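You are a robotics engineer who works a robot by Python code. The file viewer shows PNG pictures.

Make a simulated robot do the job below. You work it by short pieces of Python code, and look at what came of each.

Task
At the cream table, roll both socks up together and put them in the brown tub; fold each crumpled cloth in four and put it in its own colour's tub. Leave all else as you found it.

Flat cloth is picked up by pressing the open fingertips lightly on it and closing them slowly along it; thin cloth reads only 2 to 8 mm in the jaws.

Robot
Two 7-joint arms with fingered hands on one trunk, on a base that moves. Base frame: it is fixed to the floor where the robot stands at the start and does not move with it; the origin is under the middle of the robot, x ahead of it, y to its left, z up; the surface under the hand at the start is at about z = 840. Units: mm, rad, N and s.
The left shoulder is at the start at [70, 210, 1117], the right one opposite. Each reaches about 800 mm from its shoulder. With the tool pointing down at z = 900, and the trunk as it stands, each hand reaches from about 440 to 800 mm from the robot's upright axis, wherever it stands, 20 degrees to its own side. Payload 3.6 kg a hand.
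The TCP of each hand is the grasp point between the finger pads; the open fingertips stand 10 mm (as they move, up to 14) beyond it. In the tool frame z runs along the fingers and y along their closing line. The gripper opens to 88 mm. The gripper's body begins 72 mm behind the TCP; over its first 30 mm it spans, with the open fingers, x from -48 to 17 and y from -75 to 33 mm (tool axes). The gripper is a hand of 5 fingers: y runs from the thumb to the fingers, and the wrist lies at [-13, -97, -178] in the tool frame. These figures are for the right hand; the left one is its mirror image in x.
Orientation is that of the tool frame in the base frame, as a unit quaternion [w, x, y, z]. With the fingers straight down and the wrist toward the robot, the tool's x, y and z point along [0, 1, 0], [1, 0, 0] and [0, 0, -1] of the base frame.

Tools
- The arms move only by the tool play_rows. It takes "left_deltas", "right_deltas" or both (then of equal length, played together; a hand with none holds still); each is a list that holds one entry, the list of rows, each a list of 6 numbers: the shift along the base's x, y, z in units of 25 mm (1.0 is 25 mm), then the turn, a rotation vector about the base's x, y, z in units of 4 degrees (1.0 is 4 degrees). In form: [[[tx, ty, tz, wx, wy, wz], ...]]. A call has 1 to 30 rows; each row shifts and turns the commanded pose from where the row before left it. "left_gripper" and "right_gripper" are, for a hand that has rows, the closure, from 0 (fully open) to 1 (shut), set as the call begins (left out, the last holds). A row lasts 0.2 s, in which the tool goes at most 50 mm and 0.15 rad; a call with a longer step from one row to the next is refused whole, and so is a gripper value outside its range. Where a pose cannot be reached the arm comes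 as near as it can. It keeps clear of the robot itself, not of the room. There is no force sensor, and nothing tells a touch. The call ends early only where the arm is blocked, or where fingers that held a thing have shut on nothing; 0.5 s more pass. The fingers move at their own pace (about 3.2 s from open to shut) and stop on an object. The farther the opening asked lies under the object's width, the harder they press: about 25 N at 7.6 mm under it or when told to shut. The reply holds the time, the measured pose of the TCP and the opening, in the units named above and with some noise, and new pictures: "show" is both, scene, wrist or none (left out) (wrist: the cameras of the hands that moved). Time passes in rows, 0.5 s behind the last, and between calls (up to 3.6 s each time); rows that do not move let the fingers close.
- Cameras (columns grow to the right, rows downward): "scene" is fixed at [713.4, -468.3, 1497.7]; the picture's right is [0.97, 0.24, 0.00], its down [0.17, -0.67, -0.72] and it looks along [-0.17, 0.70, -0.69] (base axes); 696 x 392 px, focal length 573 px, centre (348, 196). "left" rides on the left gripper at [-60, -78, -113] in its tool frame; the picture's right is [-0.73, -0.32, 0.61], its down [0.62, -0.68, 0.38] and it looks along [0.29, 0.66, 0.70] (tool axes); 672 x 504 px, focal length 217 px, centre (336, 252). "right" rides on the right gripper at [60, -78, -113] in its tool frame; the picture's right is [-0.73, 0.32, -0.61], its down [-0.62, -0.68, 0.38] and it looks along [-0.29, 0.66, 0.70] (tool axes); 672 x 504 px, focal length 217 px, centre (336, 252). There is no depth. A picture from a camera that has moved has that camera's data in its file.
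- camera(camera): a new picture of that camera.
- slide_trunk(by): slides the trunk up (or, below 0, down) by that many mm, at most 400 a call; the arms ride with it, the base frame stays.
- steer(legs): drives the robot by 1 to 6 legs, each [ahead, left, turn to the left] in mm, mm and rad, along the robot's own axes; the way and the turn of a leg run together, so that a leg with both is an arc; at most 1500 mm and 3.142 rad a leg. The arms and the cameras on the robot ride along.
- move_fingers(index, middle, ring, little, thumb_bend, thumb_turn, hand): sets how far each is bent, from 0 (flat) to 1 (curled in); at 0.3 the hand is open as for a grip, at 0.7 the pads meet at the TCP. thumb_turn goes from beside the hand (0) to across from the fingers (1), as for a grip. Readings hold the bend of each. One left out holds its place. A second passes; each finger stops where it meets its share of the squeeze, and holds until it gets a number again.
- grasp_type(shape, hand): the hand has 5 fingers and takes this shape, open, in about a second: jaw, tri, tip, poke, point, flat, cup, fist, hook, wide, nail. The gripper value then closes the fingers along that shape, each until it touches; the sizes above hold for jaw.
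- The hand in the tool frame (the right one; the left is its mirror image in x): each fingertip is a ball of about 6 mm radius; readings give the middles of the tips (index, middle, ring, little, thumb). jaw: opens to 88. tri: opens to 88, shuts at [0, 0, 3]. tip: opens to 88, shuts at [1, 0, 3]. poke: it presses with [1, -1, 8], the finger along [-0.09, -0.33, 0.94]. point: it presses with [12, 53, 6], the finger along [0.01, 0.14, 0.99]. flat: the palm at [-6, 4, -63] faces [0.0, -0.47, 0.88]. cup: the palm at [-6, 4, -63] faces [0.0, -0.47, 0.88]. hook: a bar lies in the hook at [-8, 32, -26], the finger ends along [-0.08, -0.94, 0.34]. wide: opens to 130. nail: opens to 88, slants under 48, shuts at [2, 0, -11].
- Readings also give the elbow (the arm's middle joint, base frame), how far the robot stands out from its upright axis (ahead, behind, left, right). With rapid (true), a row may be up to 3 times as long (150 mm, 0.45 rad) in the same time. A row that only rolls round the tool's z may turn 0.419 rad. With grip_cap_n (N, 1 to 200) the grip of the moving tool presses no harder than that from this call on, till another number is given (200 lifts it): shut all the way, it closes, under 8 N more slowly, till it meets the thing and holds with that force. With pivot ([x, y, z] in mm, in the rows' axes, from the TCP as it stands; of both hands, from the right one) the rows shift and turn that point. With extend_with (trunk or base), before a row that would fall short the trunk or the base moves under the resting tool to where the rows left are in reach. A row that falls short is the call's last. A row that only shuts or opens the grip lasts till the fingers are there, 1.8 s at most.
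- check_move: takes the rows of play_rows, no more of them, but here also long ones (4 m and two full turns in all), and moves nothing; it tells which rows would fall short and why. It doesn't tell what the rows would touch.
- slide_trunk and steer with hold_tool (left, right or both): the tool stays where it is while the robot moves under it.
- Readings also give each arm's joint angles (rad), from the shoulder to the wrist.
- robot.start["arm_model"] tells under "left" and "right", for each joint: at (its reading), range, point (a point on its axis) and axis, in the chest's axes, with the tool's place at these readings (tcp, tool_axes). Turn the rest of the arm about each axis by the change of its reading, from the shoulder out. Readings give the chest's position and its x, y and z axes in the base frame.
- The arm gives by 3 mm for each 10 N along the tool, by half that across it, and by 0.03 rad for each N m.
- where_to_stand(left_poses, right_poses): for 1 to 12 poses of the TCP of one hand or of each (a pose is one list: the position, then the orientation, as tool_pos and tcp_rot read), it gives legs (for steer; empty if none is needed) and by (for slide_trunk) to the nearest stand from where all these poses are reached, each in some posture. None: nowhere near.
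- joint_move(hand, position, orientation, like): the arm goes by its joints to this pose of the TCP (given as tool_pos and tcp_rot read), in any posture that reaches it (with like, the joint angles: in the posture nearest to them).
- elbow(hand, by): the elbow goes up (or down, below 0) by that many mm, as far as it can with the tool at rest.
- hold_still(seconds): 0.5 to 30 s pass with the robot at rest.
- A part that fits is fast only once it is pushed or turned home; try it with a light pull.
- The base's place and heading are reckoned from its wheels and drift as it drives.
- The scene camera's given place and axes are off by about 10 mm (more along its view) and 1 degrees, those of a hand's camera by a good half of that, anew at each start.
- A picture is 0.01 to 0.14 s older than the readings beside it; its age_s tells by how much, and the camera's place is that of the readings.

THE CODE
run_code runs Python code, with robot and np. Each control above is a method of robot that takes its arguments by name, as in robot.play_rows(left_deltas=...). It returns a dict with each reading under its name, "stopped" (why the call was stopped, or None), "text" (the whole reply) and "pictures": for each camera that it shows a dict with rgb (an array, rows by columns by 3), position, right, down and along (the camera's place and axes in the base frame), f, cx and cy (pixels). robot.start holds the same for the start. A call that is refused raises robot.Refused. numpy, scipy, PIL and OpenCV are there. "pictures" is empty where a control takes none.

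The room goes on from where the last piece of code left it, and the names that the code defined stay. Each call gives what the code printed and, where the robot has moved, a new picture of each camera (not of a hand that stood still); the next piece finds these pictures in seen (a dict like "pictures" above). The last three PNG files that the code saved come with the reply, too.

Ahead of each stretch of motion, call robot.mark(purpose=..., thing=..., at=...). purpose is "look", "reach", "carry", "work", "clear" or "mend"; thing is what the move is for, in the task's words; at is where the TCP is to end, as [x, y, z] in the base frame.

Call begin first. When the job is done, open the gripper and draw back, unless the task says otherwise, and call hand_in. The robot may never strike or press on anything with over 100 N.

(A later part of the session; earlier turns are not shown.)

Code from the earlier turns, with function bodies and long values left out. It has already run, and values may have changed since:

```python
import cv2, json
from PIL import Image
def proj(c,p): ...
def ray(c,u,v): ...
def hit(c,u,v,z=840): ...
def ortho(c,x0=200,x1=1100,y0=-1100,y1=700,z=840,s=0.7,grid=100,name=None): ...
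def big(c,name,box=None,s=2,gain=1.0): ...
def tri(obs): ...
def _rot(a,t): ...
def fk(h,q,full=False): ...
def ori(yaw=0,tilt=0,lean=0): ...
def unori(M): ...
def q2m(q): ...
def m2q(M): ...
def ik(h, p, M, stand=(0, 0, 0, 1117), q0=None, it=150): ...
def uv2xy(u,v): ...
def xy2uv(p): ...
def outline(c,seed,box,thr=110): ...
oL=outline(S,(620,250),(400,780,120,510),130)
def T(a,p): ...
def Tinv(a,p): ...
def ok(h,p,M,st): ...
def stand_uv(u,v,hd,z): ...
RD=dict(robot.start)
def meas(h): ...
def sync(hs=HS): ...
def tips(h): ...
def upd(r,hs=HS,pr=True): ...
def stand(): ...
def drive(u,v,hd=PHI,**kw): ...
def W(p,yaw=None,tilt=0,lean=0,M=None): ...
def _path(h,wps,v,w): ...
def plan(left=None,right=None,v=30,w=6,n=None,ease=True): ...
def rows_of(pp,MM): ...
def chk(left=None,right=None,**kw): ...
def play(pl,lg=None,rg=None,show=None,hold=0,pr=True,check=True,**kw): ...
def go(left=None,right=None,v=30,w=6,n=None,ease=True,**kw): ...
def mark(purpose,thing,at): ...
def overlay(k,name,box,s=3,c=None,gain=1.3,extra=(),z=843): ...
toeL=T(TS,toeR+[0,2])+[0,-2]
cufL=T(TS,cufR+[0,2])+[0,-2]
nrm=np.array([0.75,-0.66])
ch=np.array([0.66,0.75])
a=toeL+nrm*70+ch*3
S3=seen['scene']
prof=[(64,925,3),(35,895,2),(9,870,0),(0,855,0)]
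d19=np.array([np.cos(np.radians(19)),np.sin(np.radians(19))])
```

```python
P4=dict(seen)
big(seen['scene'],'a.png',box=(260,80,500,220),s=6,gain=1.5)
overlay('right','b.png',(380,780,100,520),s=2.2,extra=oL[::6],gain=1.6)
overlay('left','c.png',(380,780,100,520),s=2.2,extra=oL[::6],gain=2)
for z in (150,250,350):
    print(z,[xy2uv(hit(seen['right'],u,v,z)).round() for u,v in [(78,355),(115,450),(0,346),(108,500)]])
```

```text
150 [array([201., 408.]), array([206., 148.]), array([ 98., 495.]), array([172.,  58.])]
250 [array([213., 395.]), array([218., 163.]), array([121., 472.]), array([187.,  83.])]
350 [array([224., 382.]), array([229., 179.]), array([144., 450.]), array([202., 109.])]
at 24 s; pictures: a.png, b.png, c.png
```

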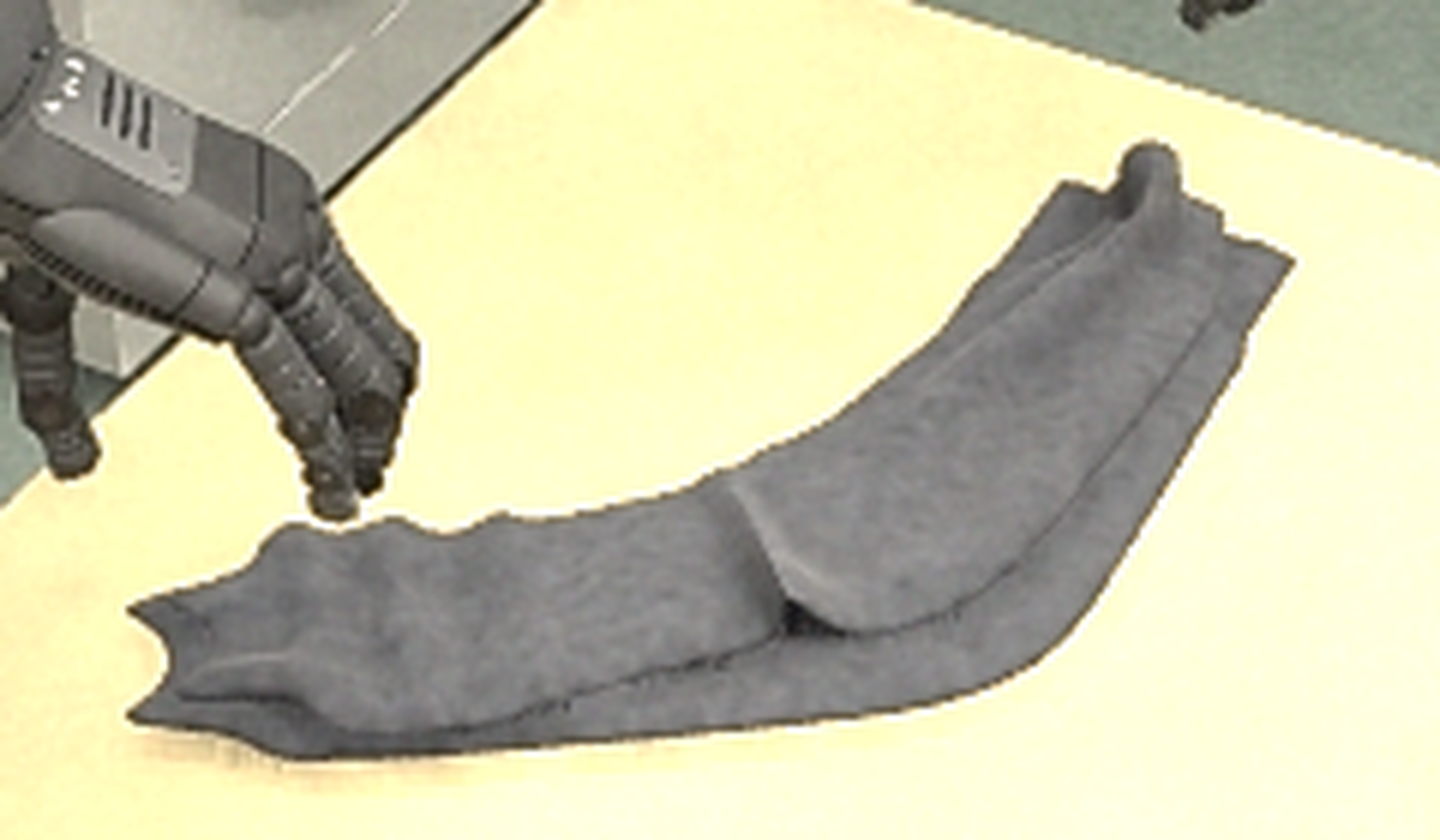

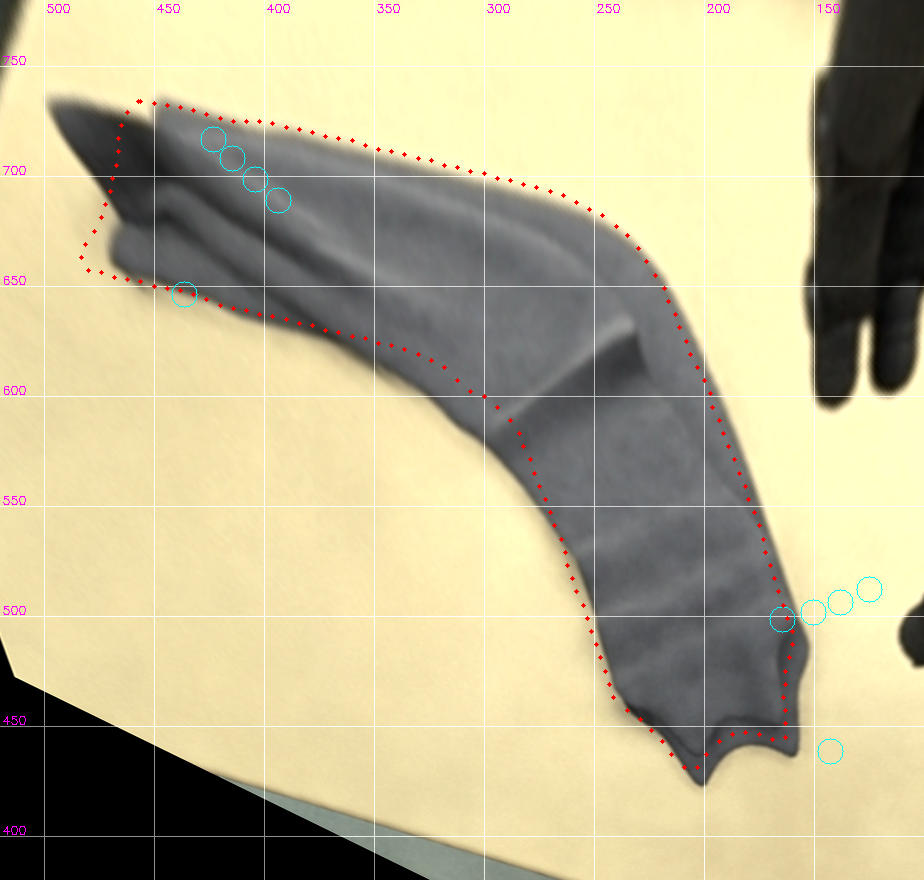

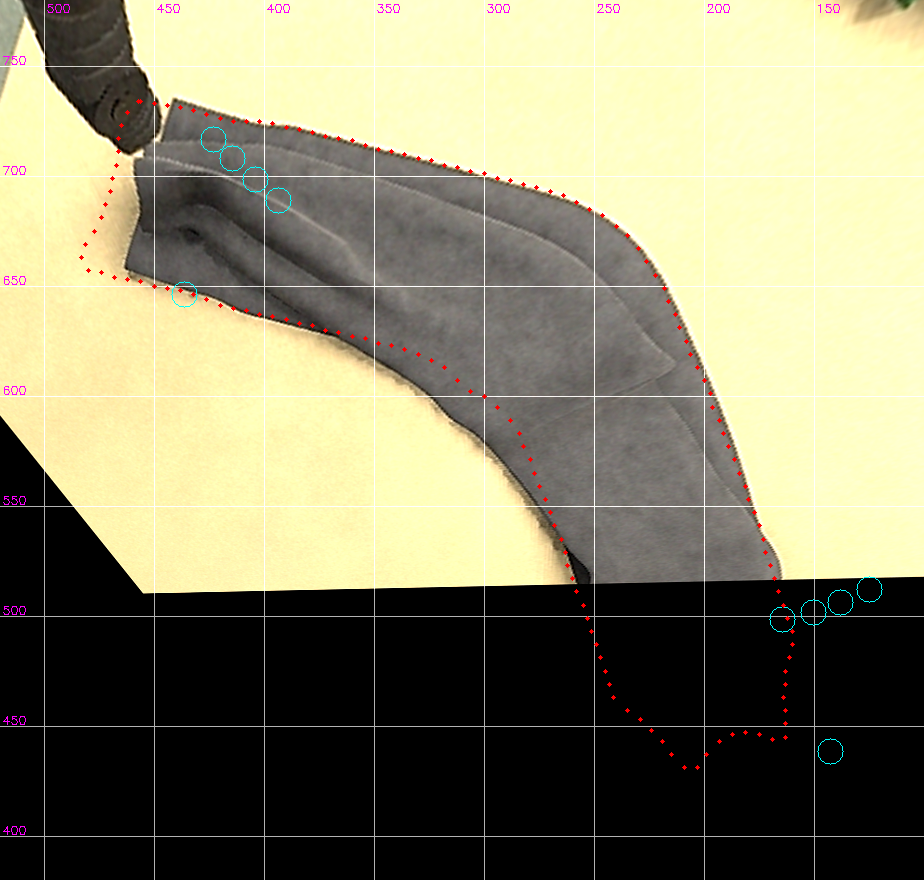

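```python
def dirv(a): return np.array([np.cos(np.radians(a)),np.sin(np.radians(a))])
O=np.array([443,185.]);YF=18.5
def F(s,z,tilt=0,lat=0,yaw=YF,lean=0): return W([*(O+s*dirv(YF)+lat*dirv(YF+90)),z],yaw,tilt,lean)
chk(right=[F(18,880,7,3),F(18,850,7,3),F(39,852,16,3),F(48,872,-10,3),F(68,878,-35,3),F(84,866,-50,3),F(115,890,-50,3)],v=25)
mark('reach','toes of both socks',F(18,850)[0])
r=go(right=[F(18,885,7,3),F(18,850,7,3)],v=16,rg=0.51,show='both')
print(RD['right_fingertips'])
overlay('right','a.png',(400,560,120,280),s=4,c=r['pictures']['right'],gain=1.5)
```

```text
21 rows: right hand would fall short: row 20, 21 (row 20: joint 2, 6 at its end (1 is at the shoulder); short by 11.0 mm and 0.0 rad; no clear posture reaches the last pose from here; it does with the base 100.0 mm ahead and 0.0 to the left; it does with the tool turned by [0.175, -0.14, -0.14] rad about the base axes; with extend_with the robot looks for a place from which the rows are in reach)
right fingertips at the last pose, as now bent (base frame): [[566.0, 235.0, 864.0], [570.0, 222.0, 865.0], [577.0, 210.0, 866.0], [590.0, 200.0, 871.0], [529.0, 218.0, 914.0]]
t=26.2 right p=[457.2 193.9 853.3] err=[-1.9  0.3  3.3] ori=[18.7  7.  -0.2] w=41.2 tipz=[847.  846.3 850.5 861.1 841.6]
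[[5.1, 26.9, 3.6], [-8.9, 26.6, 4.3], [-23.2, 27.9, 0.3], [-36.1, 29.8, -10.1], [0.1, -27.1, 2.4]]
at 26 s; pictures: scene, right, a.png
```

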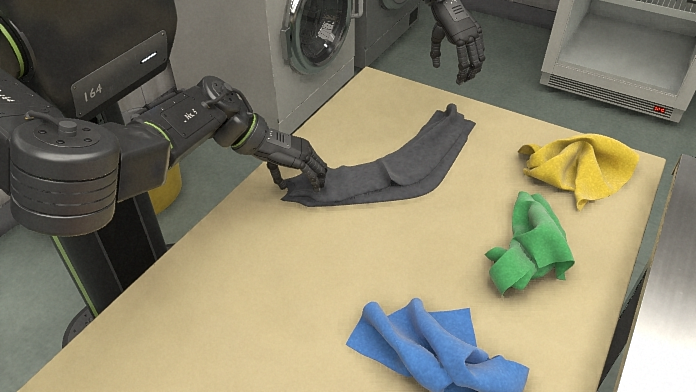

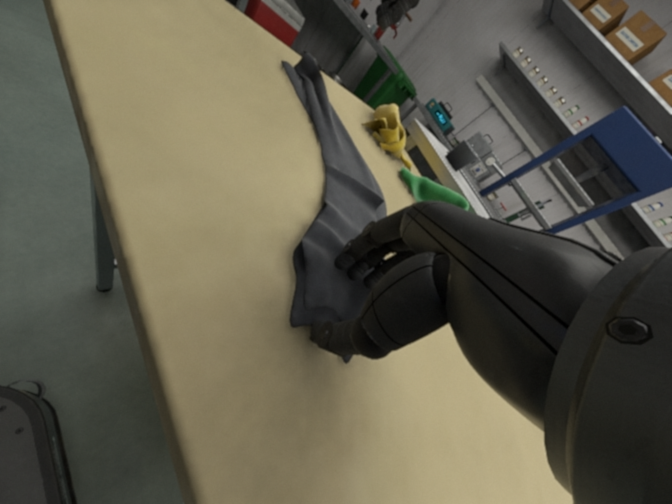

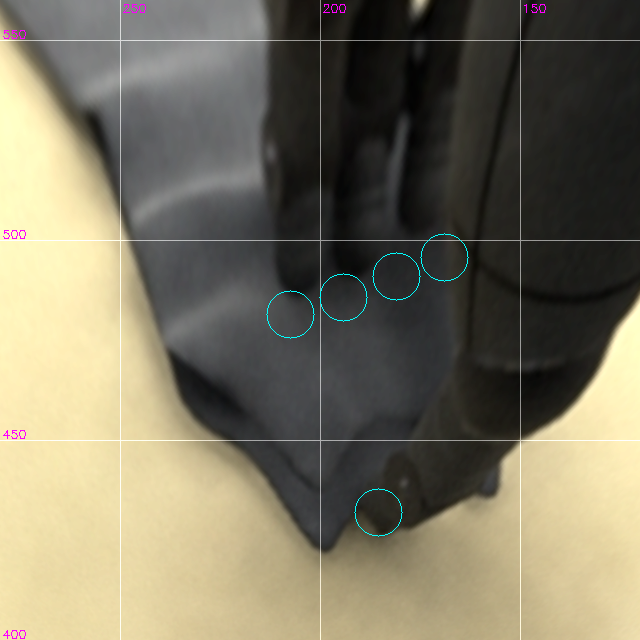

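```python
mark('work','roll both socks',F(84,866)[0])
r=go(right=[F(38,852.5,16,3)],n=8,ease=False,hold=2,rg=1,show='both')
print(RD['right_fingertips'])
big(r['pictures']['right'],'a.png',box=(220,160,440,380),s=4,gain=1.5)
big(r['pictures']['scene'],'b.png',box=(250,110,410,220),s=6,gain=1.5)
```

```text
t=28.8 right p=[476.5 200.6 853.9] err=[-1.6  0.7  1.4] ori=[18.7 16.  -0.3] w=0.0 tipz=[844.9 844.4 847.9 858.3 842.2]
[[5.4, 3.1, 4.0], [-9.9, 1.3, 4.1], [-22.7, -1.4, -0.3], [-35.8, 0.2, -10.6], [0.2, -9.3, 3.3]]
at 29 s; pictures: scene, right, a.png, b.png
```

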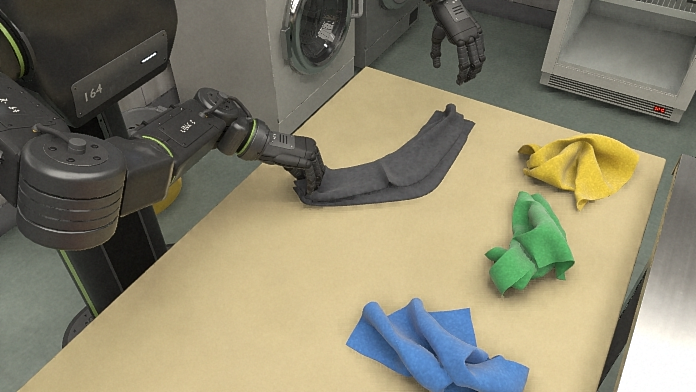

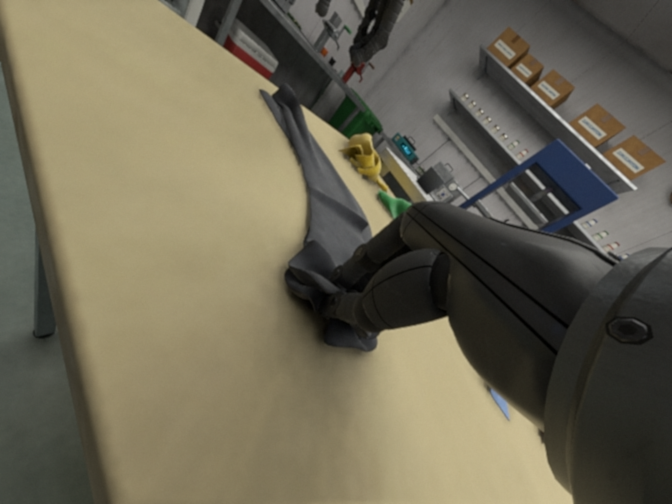

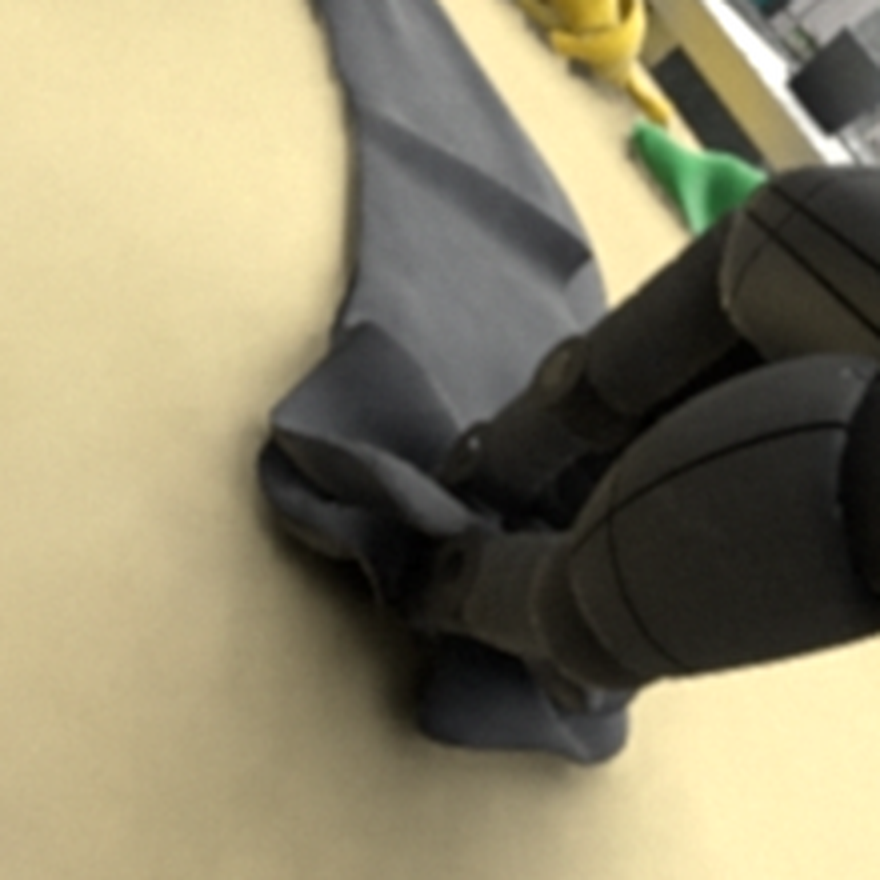

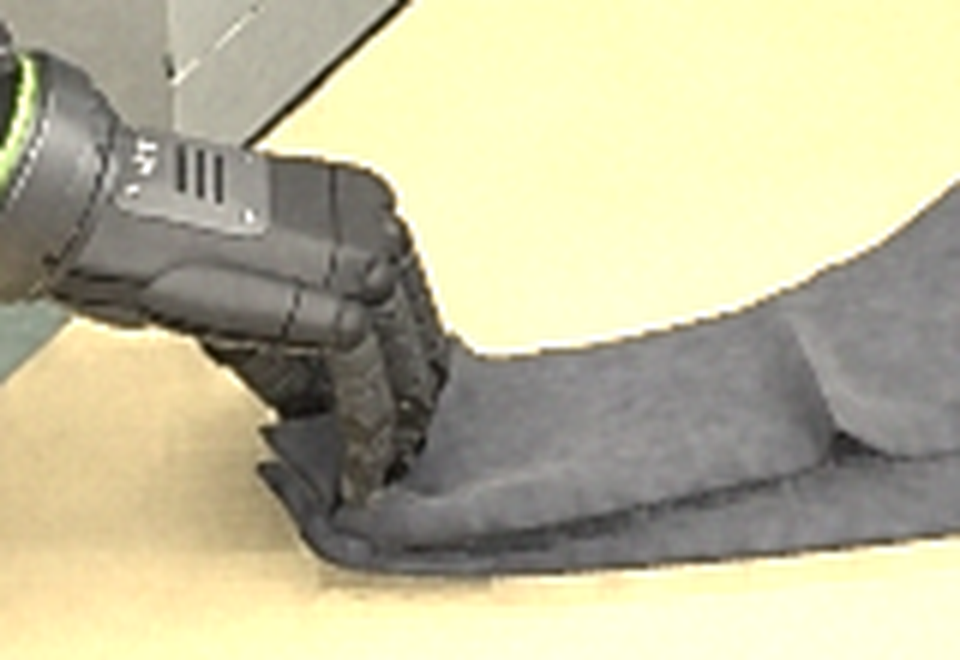

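```python
r=go(right=[F(45,870,-5,3),F(63,878,-30,3),F(80,866,-48,3)],v=12,w=6,show='both')
big(r['pictures']['right'],'a.png',box=(220,160,440,380),s=4,gain=1.5)
big(r['pictures']['scene'],'b.png',box=(250,110,410,220),s=6,gain=1.5)
print(RD['right_joint angles'])
```

```text
t=32.1 right p=[517.  213.6 866.9] err=[-0.9  0.4  0.9] ori=[ 18.5 -48.    0. ] w=0.0 tipz=[855.8 858.7 862.1 867.8 864.7]
[1.7, -0.241, -2.039, 0.969, 2.065, -1.41, 0.483]
at 32 s; pictures: scene, right, a.png, b.png
```

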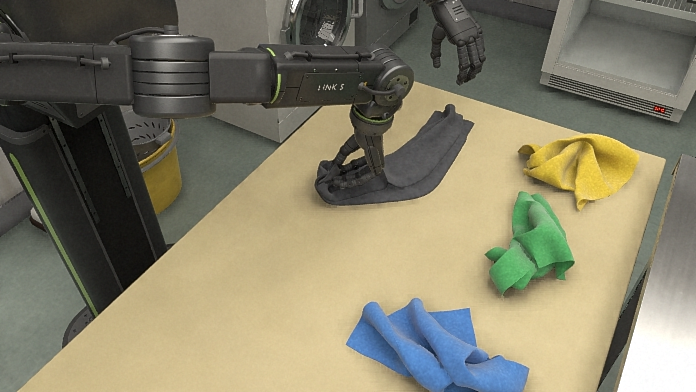

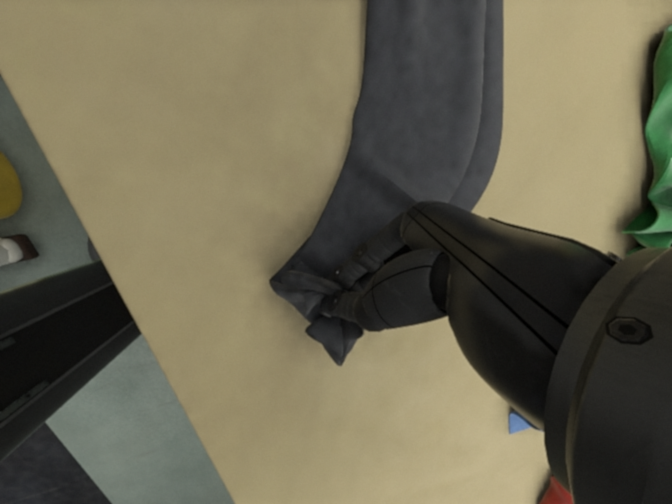

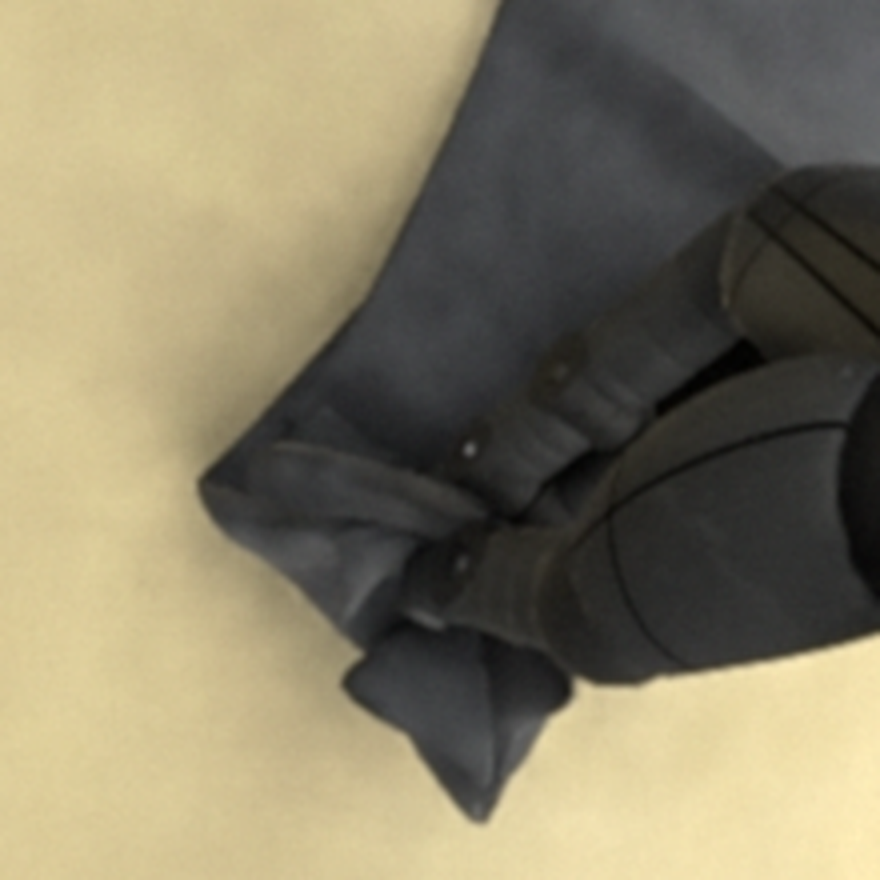

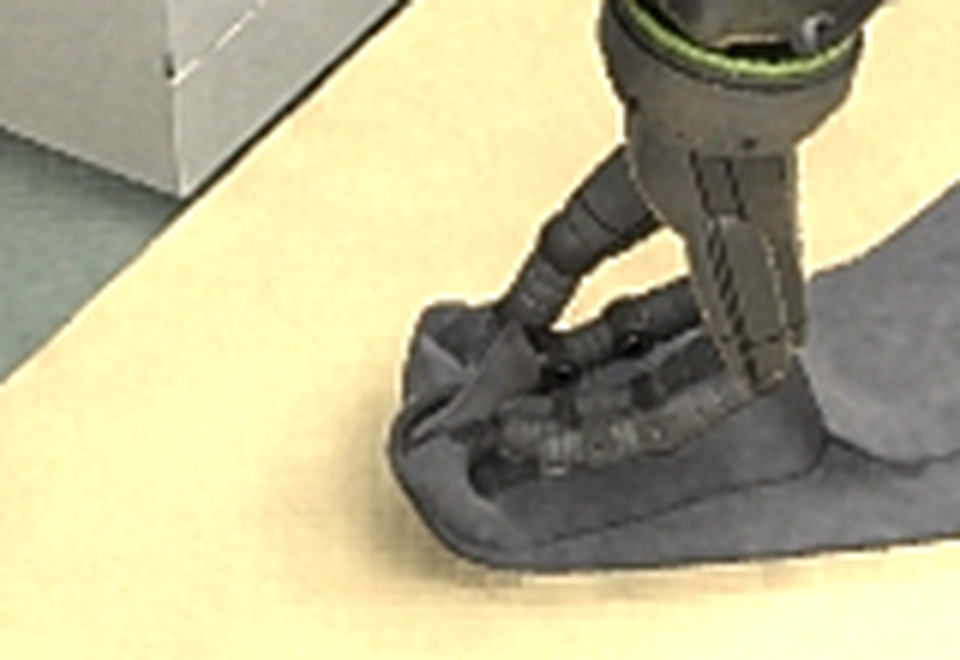

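```python
chk(right=[F(98,862,-38,3),F(125,868,-30,3),F(135,905,-15,3)],v=12)
r=go(right=[F(98,862,-38,3)],v=7)
r=go(right=[F(101,863,-37,3),F(125,868,-30,3),F(135,905,-15,3)],n=13,rg=0.74,show='both')
big(r['pictures']['right'],'a.png',box=(200,200,440,440),s=4,gain=1.5)
big(r['pictures']['scene'],'b.png',box=(270,110,430,220),s=6,gain=1.5)
```

```text
9 rows: every row is in reach
right fingertips at the last pose, as now bent (base frame): [[569.0, 237.0, 901.0], [570.0, 221.0, 902.0], [574.0, 209.0, 906.0], [583.0, 198.0, 915.0], [560.0, 229.0, 905.0]]
t=33.6 right p=[533.6 219.2 862.8] err=[-1.4  0.3  0.8] ori=[ 18.6 -38.   -0.1] w=0.0 tipz=[851.6 854.1 857.9 865.1 859.2]
t=36.7 right p=[568.7 231.1 905.8] err=[-1.4  0.4  0.8] ori=[ 18.7 -15.   -0.2] w=22.9 tipz=[891.4 892.3 894.1 904.8 902.5]
at 37 s; pictures: scene, right, a.png, b.png
```

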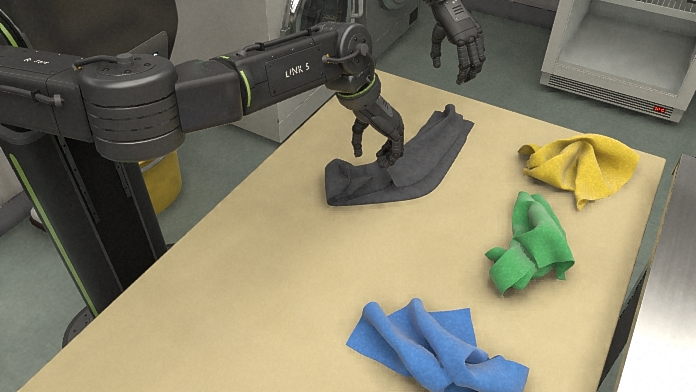

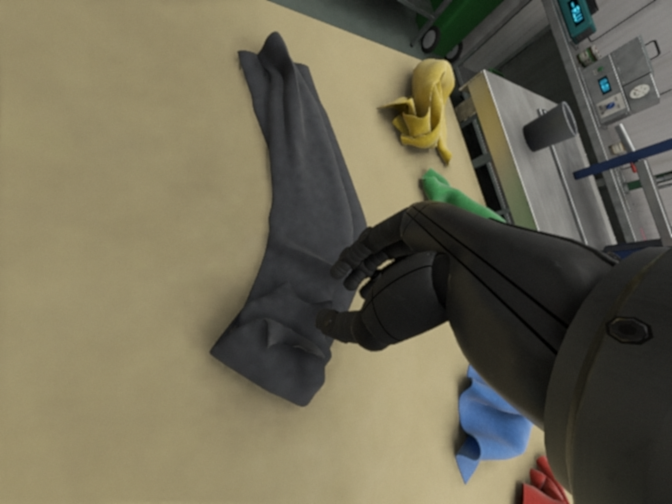

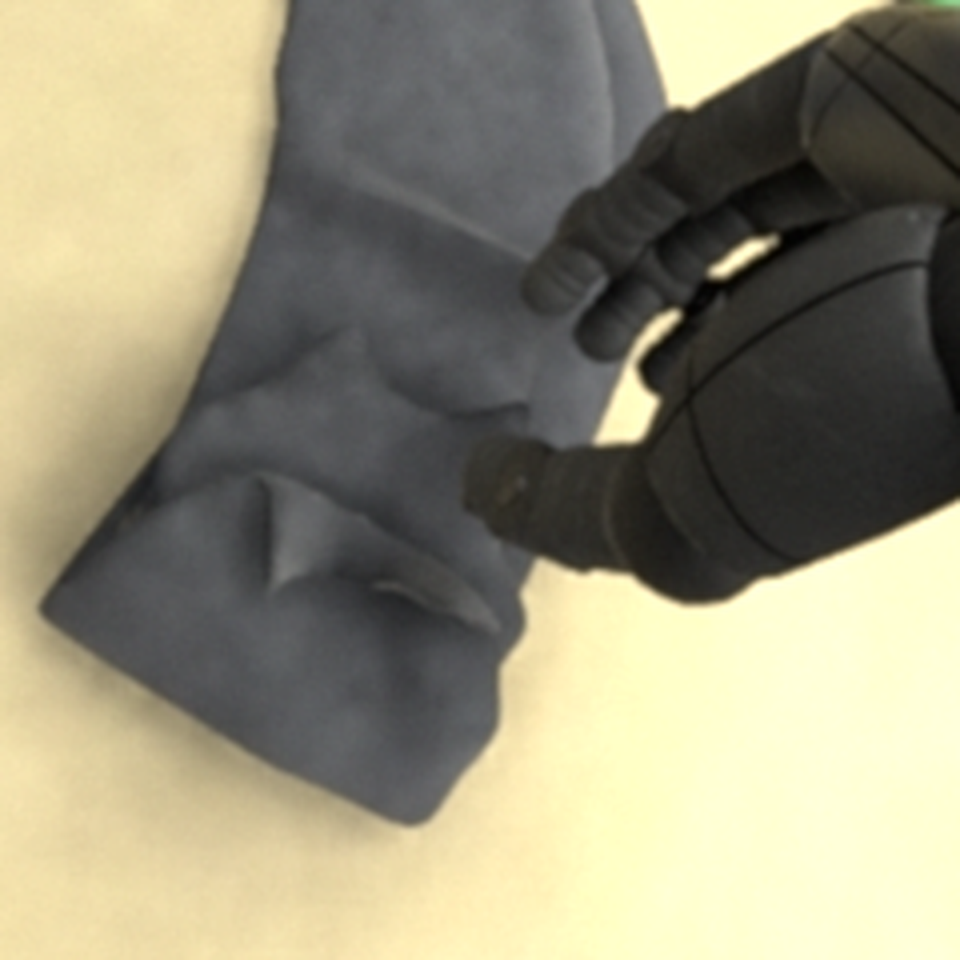

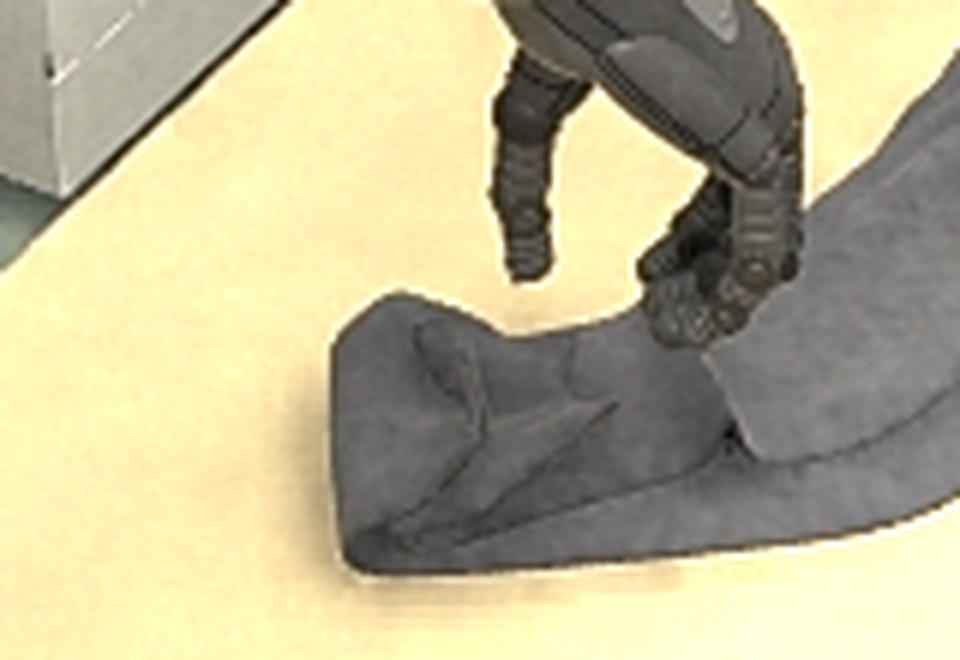

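```python
def view(c,name,ctr,yaw,half=(90,110),z=848,s=4,gain=1.5,grid=20,tipsof=(),pts=()):
    # top view: up = direction yaw, left = +lat
    a=np.arange(half[1],-half[1],-1/s);b=np.arange(half[0],-half[0],-1/s)
    A,B=np.meshgrid(a,b,indexing='ij');d=dirv(yaw);l=dirv(yaw+90)
    X=ctr[0]+A*d[0]+B*l[0];Y=ctr[1]+A*d[1]+B*l[1]
    uv,dd=proj(c,np.stack([X,Y,np.full_like(X,z)],-1));uv[dd<=0]=-10
    im=cv2.remap(np.ascontiguousarray(c['rgb']),uv[...,0].astype('f4'),uv[...,1].astype('f4'),cv2.INTER_CUBIC)
    im=np.clip(im.astype(float)*gain,0,255).astype('u1');ov=im.copy()
    ga=range(-int(half[1]//grid)*grid,int(half[1])+1,grid);gb=range(-int(half[0]//grid)*grid,int(half[0])+1,grid)
    for x in ga: r=int((half[1]-x)*s);cv2.line(ov,(0,r),(im.shape[1],r),(0,255,255) if x==0 else (255,255,255),1)
    for y in gb: r=int((half[0]-y)*s);cv2.line(ov,(r,0),(r,im.shape[0]),(0,255,255) if y==0 else (255,255,255),1)
    im=cv2.addWeighted(ov,.25,im,.75,0)
    for x in ga: cv2.putText(im,str(x),(2,int((half[1]-x)*s)-2),0,.4,(255,0,255),1)
    for y in gb: cv2.putText(im,str(y),(int((half[0]-y)*s)+2,12),0,.4,(255,0,255),1)
    def px(p): q=np.asarray(p)[:2]-ctr;return (int((half[0]-q@l)*s),int((half[1]-q@d)*s))
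    for h in tipsof:
        for p in tips(h): cv2.circle(im,px(p),int(6*s),(0,255,255),1)
    for p in pts: cv2.circle(im,px(p),3,(255,0,0),-1)
    if name: Image.fromarray(im).save(name)
    return im
def views(pics,ks,name,ctr,yaw,**kw):
    ims=[view(pics[k],None,ctr,yaw,**{**kw,'gain':kw.get('gain',1.5)*(1.3 if k=='left' else 1)}) for k in ks]
    Image.fromarray(np.hstack(ims)).save(name)
def shot(*ks):
    out={}
    for k in ks: out.update(robot.camera(camera=k)['pictures'])
    return out
pc=shot('left','right','scene')
views(pc,['right','scene','left'],'a.png',O+100*dirv(YF),YF,half=(80,120),s=3.2,z=850)
```

```text
at 37 s; pictures: a.png
```

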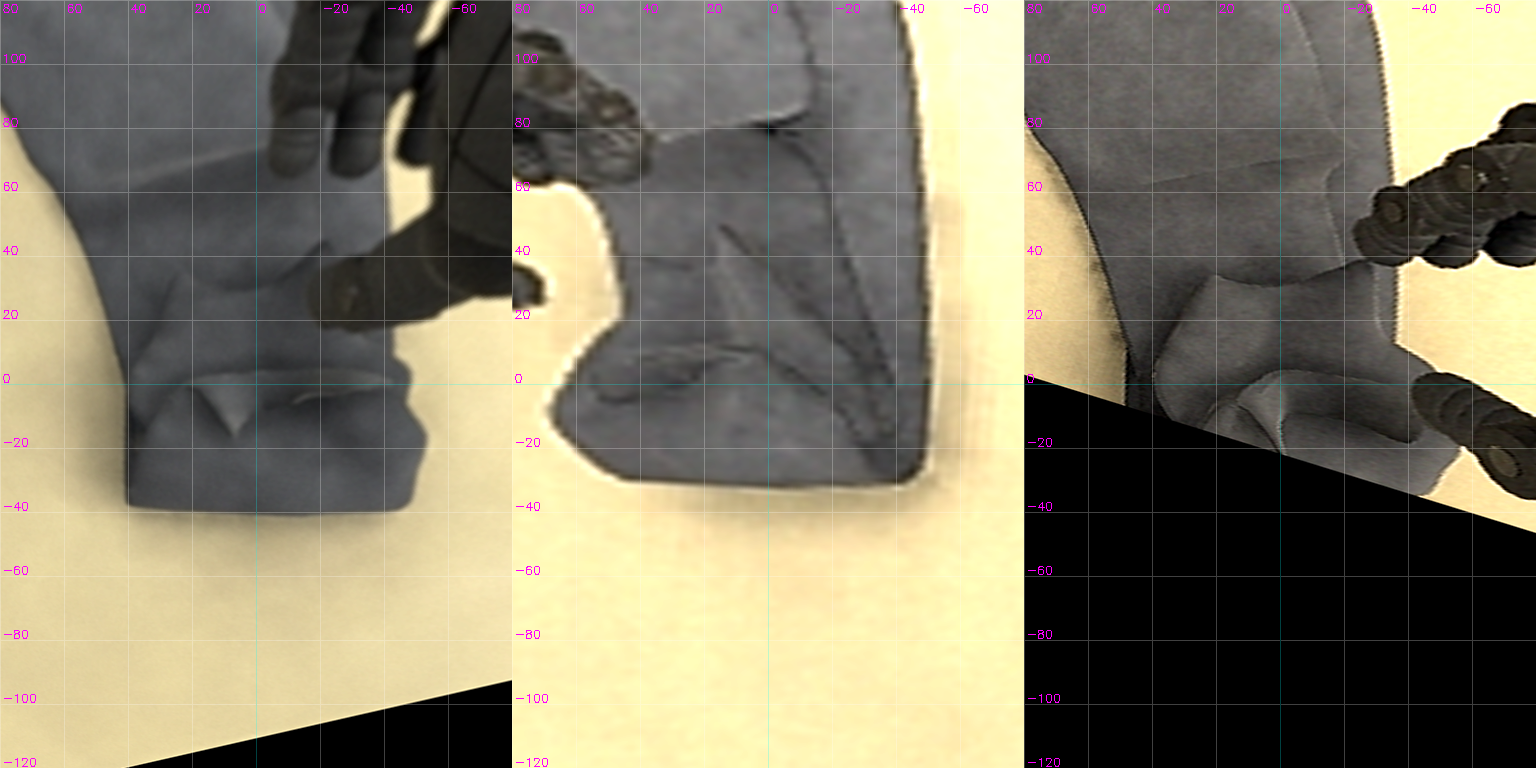

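```python
def FT(o,yaw,sf,zf,hw,tilt,lat=0,hy=None):
    # TCP pose from the place of the fingertips (sf along, zf height of ball centre)
    t=np.radians(tilt);s=sf-hw*np.cos(t)-3*np.sin(t);z=zf-hw*np.sin(t)+3*np.cos(t)
    return W([*(o+s*dirv(yaw)+lat*dirv(yaw+90)),z],yaw if hy is None else hy,tilt)
g0=FT(O,YF,141,853.5,46,4,-7);print(g0[0])
up=lambda w,dz:(w[0]+[0,0,dz],w[1])
mark('reach','sock roll',g0[0])
Lp=[W([610,330,955],-10),up(g0,55),g0];Rp=[W([540,150,945],18,-8),W([480,20,965],15),W([470,-10,965],15)]
chk(left=Lp,right=Rp,v=25)
chk(left=Lp+[FT(O,YF,116,853.5,17,-25,-7),FT(O,YF,126,860,17,-55,-7),FT(O,YF,165,866,22,-45,-7)],v=40,w=8)
r=go(left=Lp,right=Rp,v=25,lg=0.08,show='both')
views(r['pictures'],['right','scene','left'],'a.png',O+100*dirv(YF),YF,half=(80,120),s=3.2,z=850,tipsof=['left'])
print(RD['left_joint angles'],RD['left_elbow'])
```

```text
[535.21968786 208.47482977 853.28389436]
15 rows: every row is in reach
left fingertips at the last pose, as now bent (base frame): [[565.0, 214.0, 852.0], [560.0, 227.0, 853.0], [555.0, 241.0, 856.0], [552.0, 253.0, 866.0], [505.0, 200.0, 850.0]]
right fingertips at the last pose, as now bent (base frame): [[485.0, 0.0, 962.0], [487.0, -14.0, 963.0], [492.0, -28.0, 965.0], [497.0, -40.0, 976.0], [451.0, -15.0, 964.0]]
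20 rows: left hand would fall short: row 6, 7, 8, 9, 10, 11, 12, 13, 14, 15, 16, 17, 18, 19, 20 (row 6: the arm would meet the other arm; short by 19.0 mm and 0.07 rad; another posture of the arm reaches the last pose; with extend_with the robot looks for a place from which the rows are in reach)
left fingertips at the last pose, as now bent (base frame): [[607.0, 228.0, 860.0], [603.0, 242.0, 861.0], [601.0, 256.0, 863.0], [605.0, 271.0, 869.0], [566.0, 220.0, 905.0]]
t=41.0 left p=[534.4 209.4 853.8] err=[-0.8  0.9  0.5] ori=[18.4  4.1  0.2] w=80.8 tipz=[846.4 847.3 850.5 865.6 841.7]
t=41.0 right p=[468.3  -9.9 965.9] err=[-1.7  0.1  0.9] ori=[15.1  0.   0.2] w=22.9 tipz=[956.  956.9 958.6 969.6 958. ]
[2.039, 0.206, -2.389, 2.094, 1.133, -1.295, 2.552] [465.0, 387.0, 1236.0]
at 41 s; pictures: scene, right, left, a.png
```

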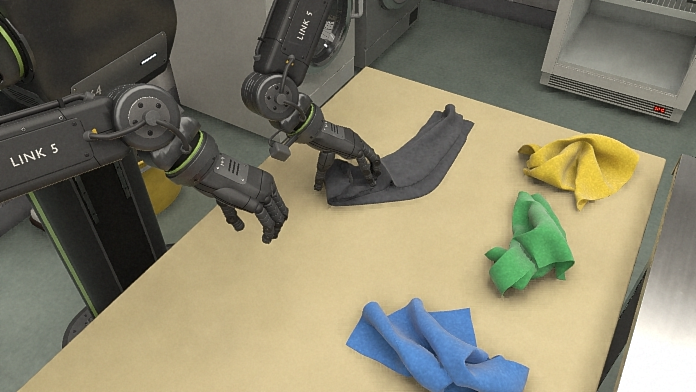

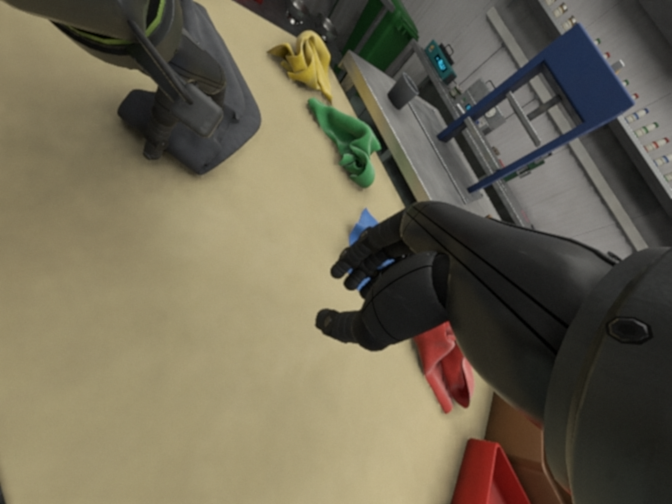

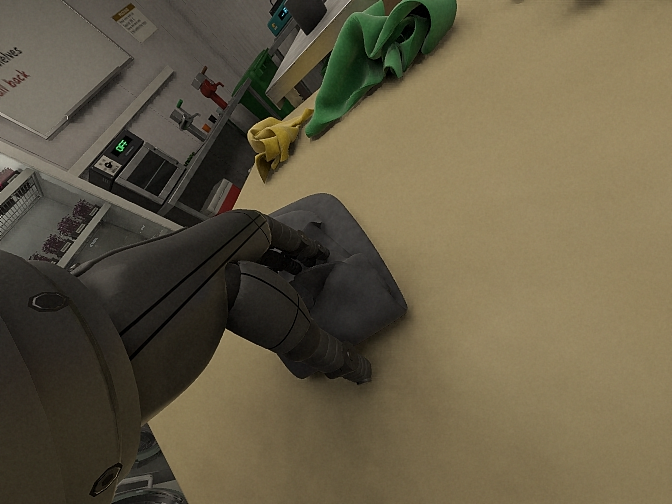

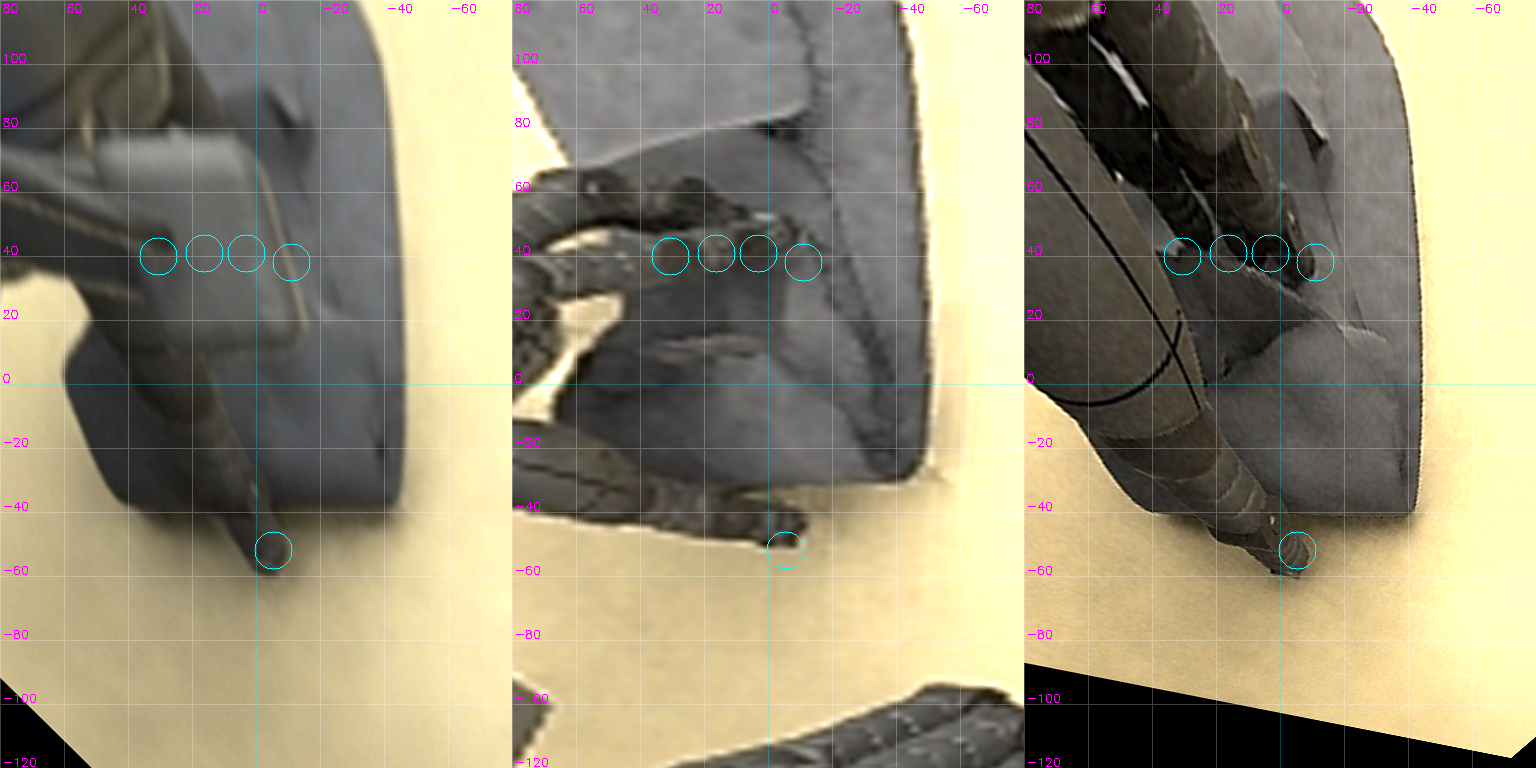

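```python
def close_look(r,name='a.png',h='left',sb=None):
    pics=r['pictures'] if 'pictures' in r else r
    c=pics['scene'];u,v=proj(c,meas(h)[0])[0].astype(int)
    u=int(np.clip(u,75,620));v=int(np.clip(v,65,326))
    a=cv2.resize(np.clip(c['rgb'][v-65:v+65,u-75:u+75]*1.5,0,255).astype('u1'),(750,650),interpolation=cv2.INTER_CUBIC)
    ims=[a]
    if h in pics:
        b=pics[h]['rgb'][170:410,215:475] if h=='left' else pics[h]['rgb'][170:410,197:457]
        ims.append(cv2.resize(np.clip(b*(2.0 if h=='left' else 1.5),0,255).astype('u1'),(704,650),interpolation=cv2.INTER_CUBIC))
    Image.fromarray(np.hstack(ims)).save(name)
mark('work','roll both socks',FT(O,YF,126,860,17,-55,-7)[0])
r=go(left=[FT(O,YF,128,852.5,32,-3,-7),FT(O,YF,118,852.5,17.5,-22,-7)],n=11,ease=False,lg=0.74,show='both')
close_look(r);print(RD['left_fingertips'])
```

```text
t=43.6 left p=[542.  212.  862.9] err=[-0.8  1.   1.1] ori=[ 18.5 -21.9   0.1] w=12.8 tipz=[848.8 850.1 853.9 863.8 860. ]
[[-4.8, 11.8, 4.0], [9.0, 10.5, 3.1], [23.1, 6.2, 0.8], [36.5, 8.2, -10.7], [0.4, -12.5, 1.7]]
at 44 s; pictures: scene, left, a.png
```

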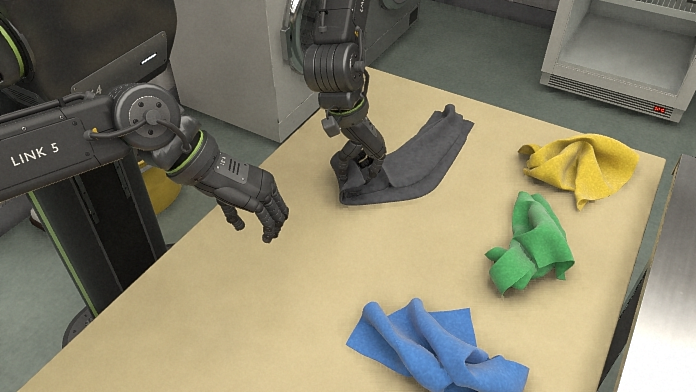

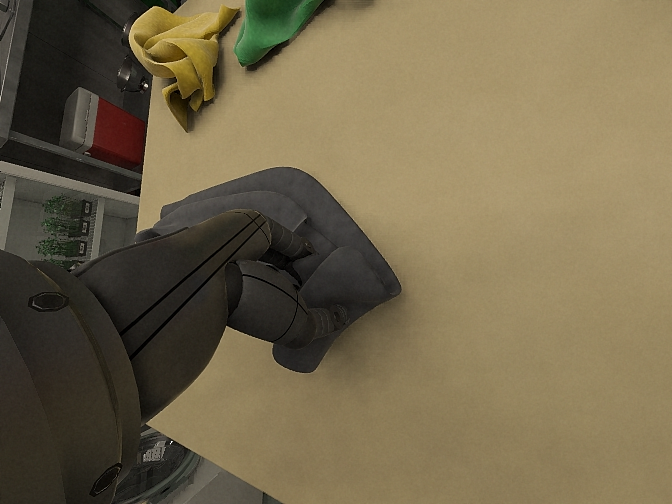

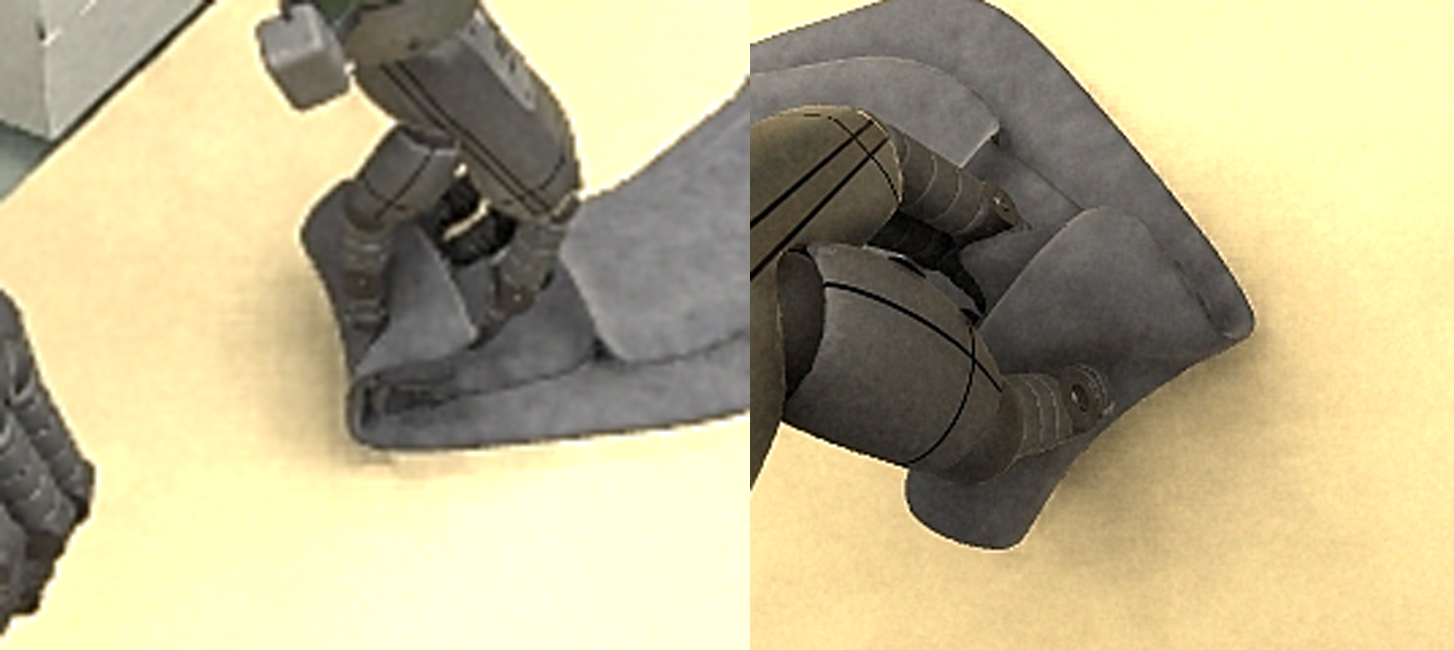

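```python
mark('work','roll both socks',F(95,900)[0])
r=go(left=[F(119,867,-22,-7),F(122,885,-15,-7),F(100,900,0,-7)],n=12,lg=0.56,show='both')
close_look(r,'b.png')
pc=shot('left','right','scene')
views(pc,['right','scene','left'],'a.png',O+100*dirv(YF),YF,half=(80,120),s=3.2,z=852,tipsof=['left'])
```

```text
t=46.5 left p=[539.5 210.5 901.2] err=[-0.6  0.4  1.2] ori=[18.6  0.2 -0. ] w=37.4 tipz=[890.9 891.1 893.7 905.  892.2]
at 47 s; pictures: scene, left, b.png, a.png
```

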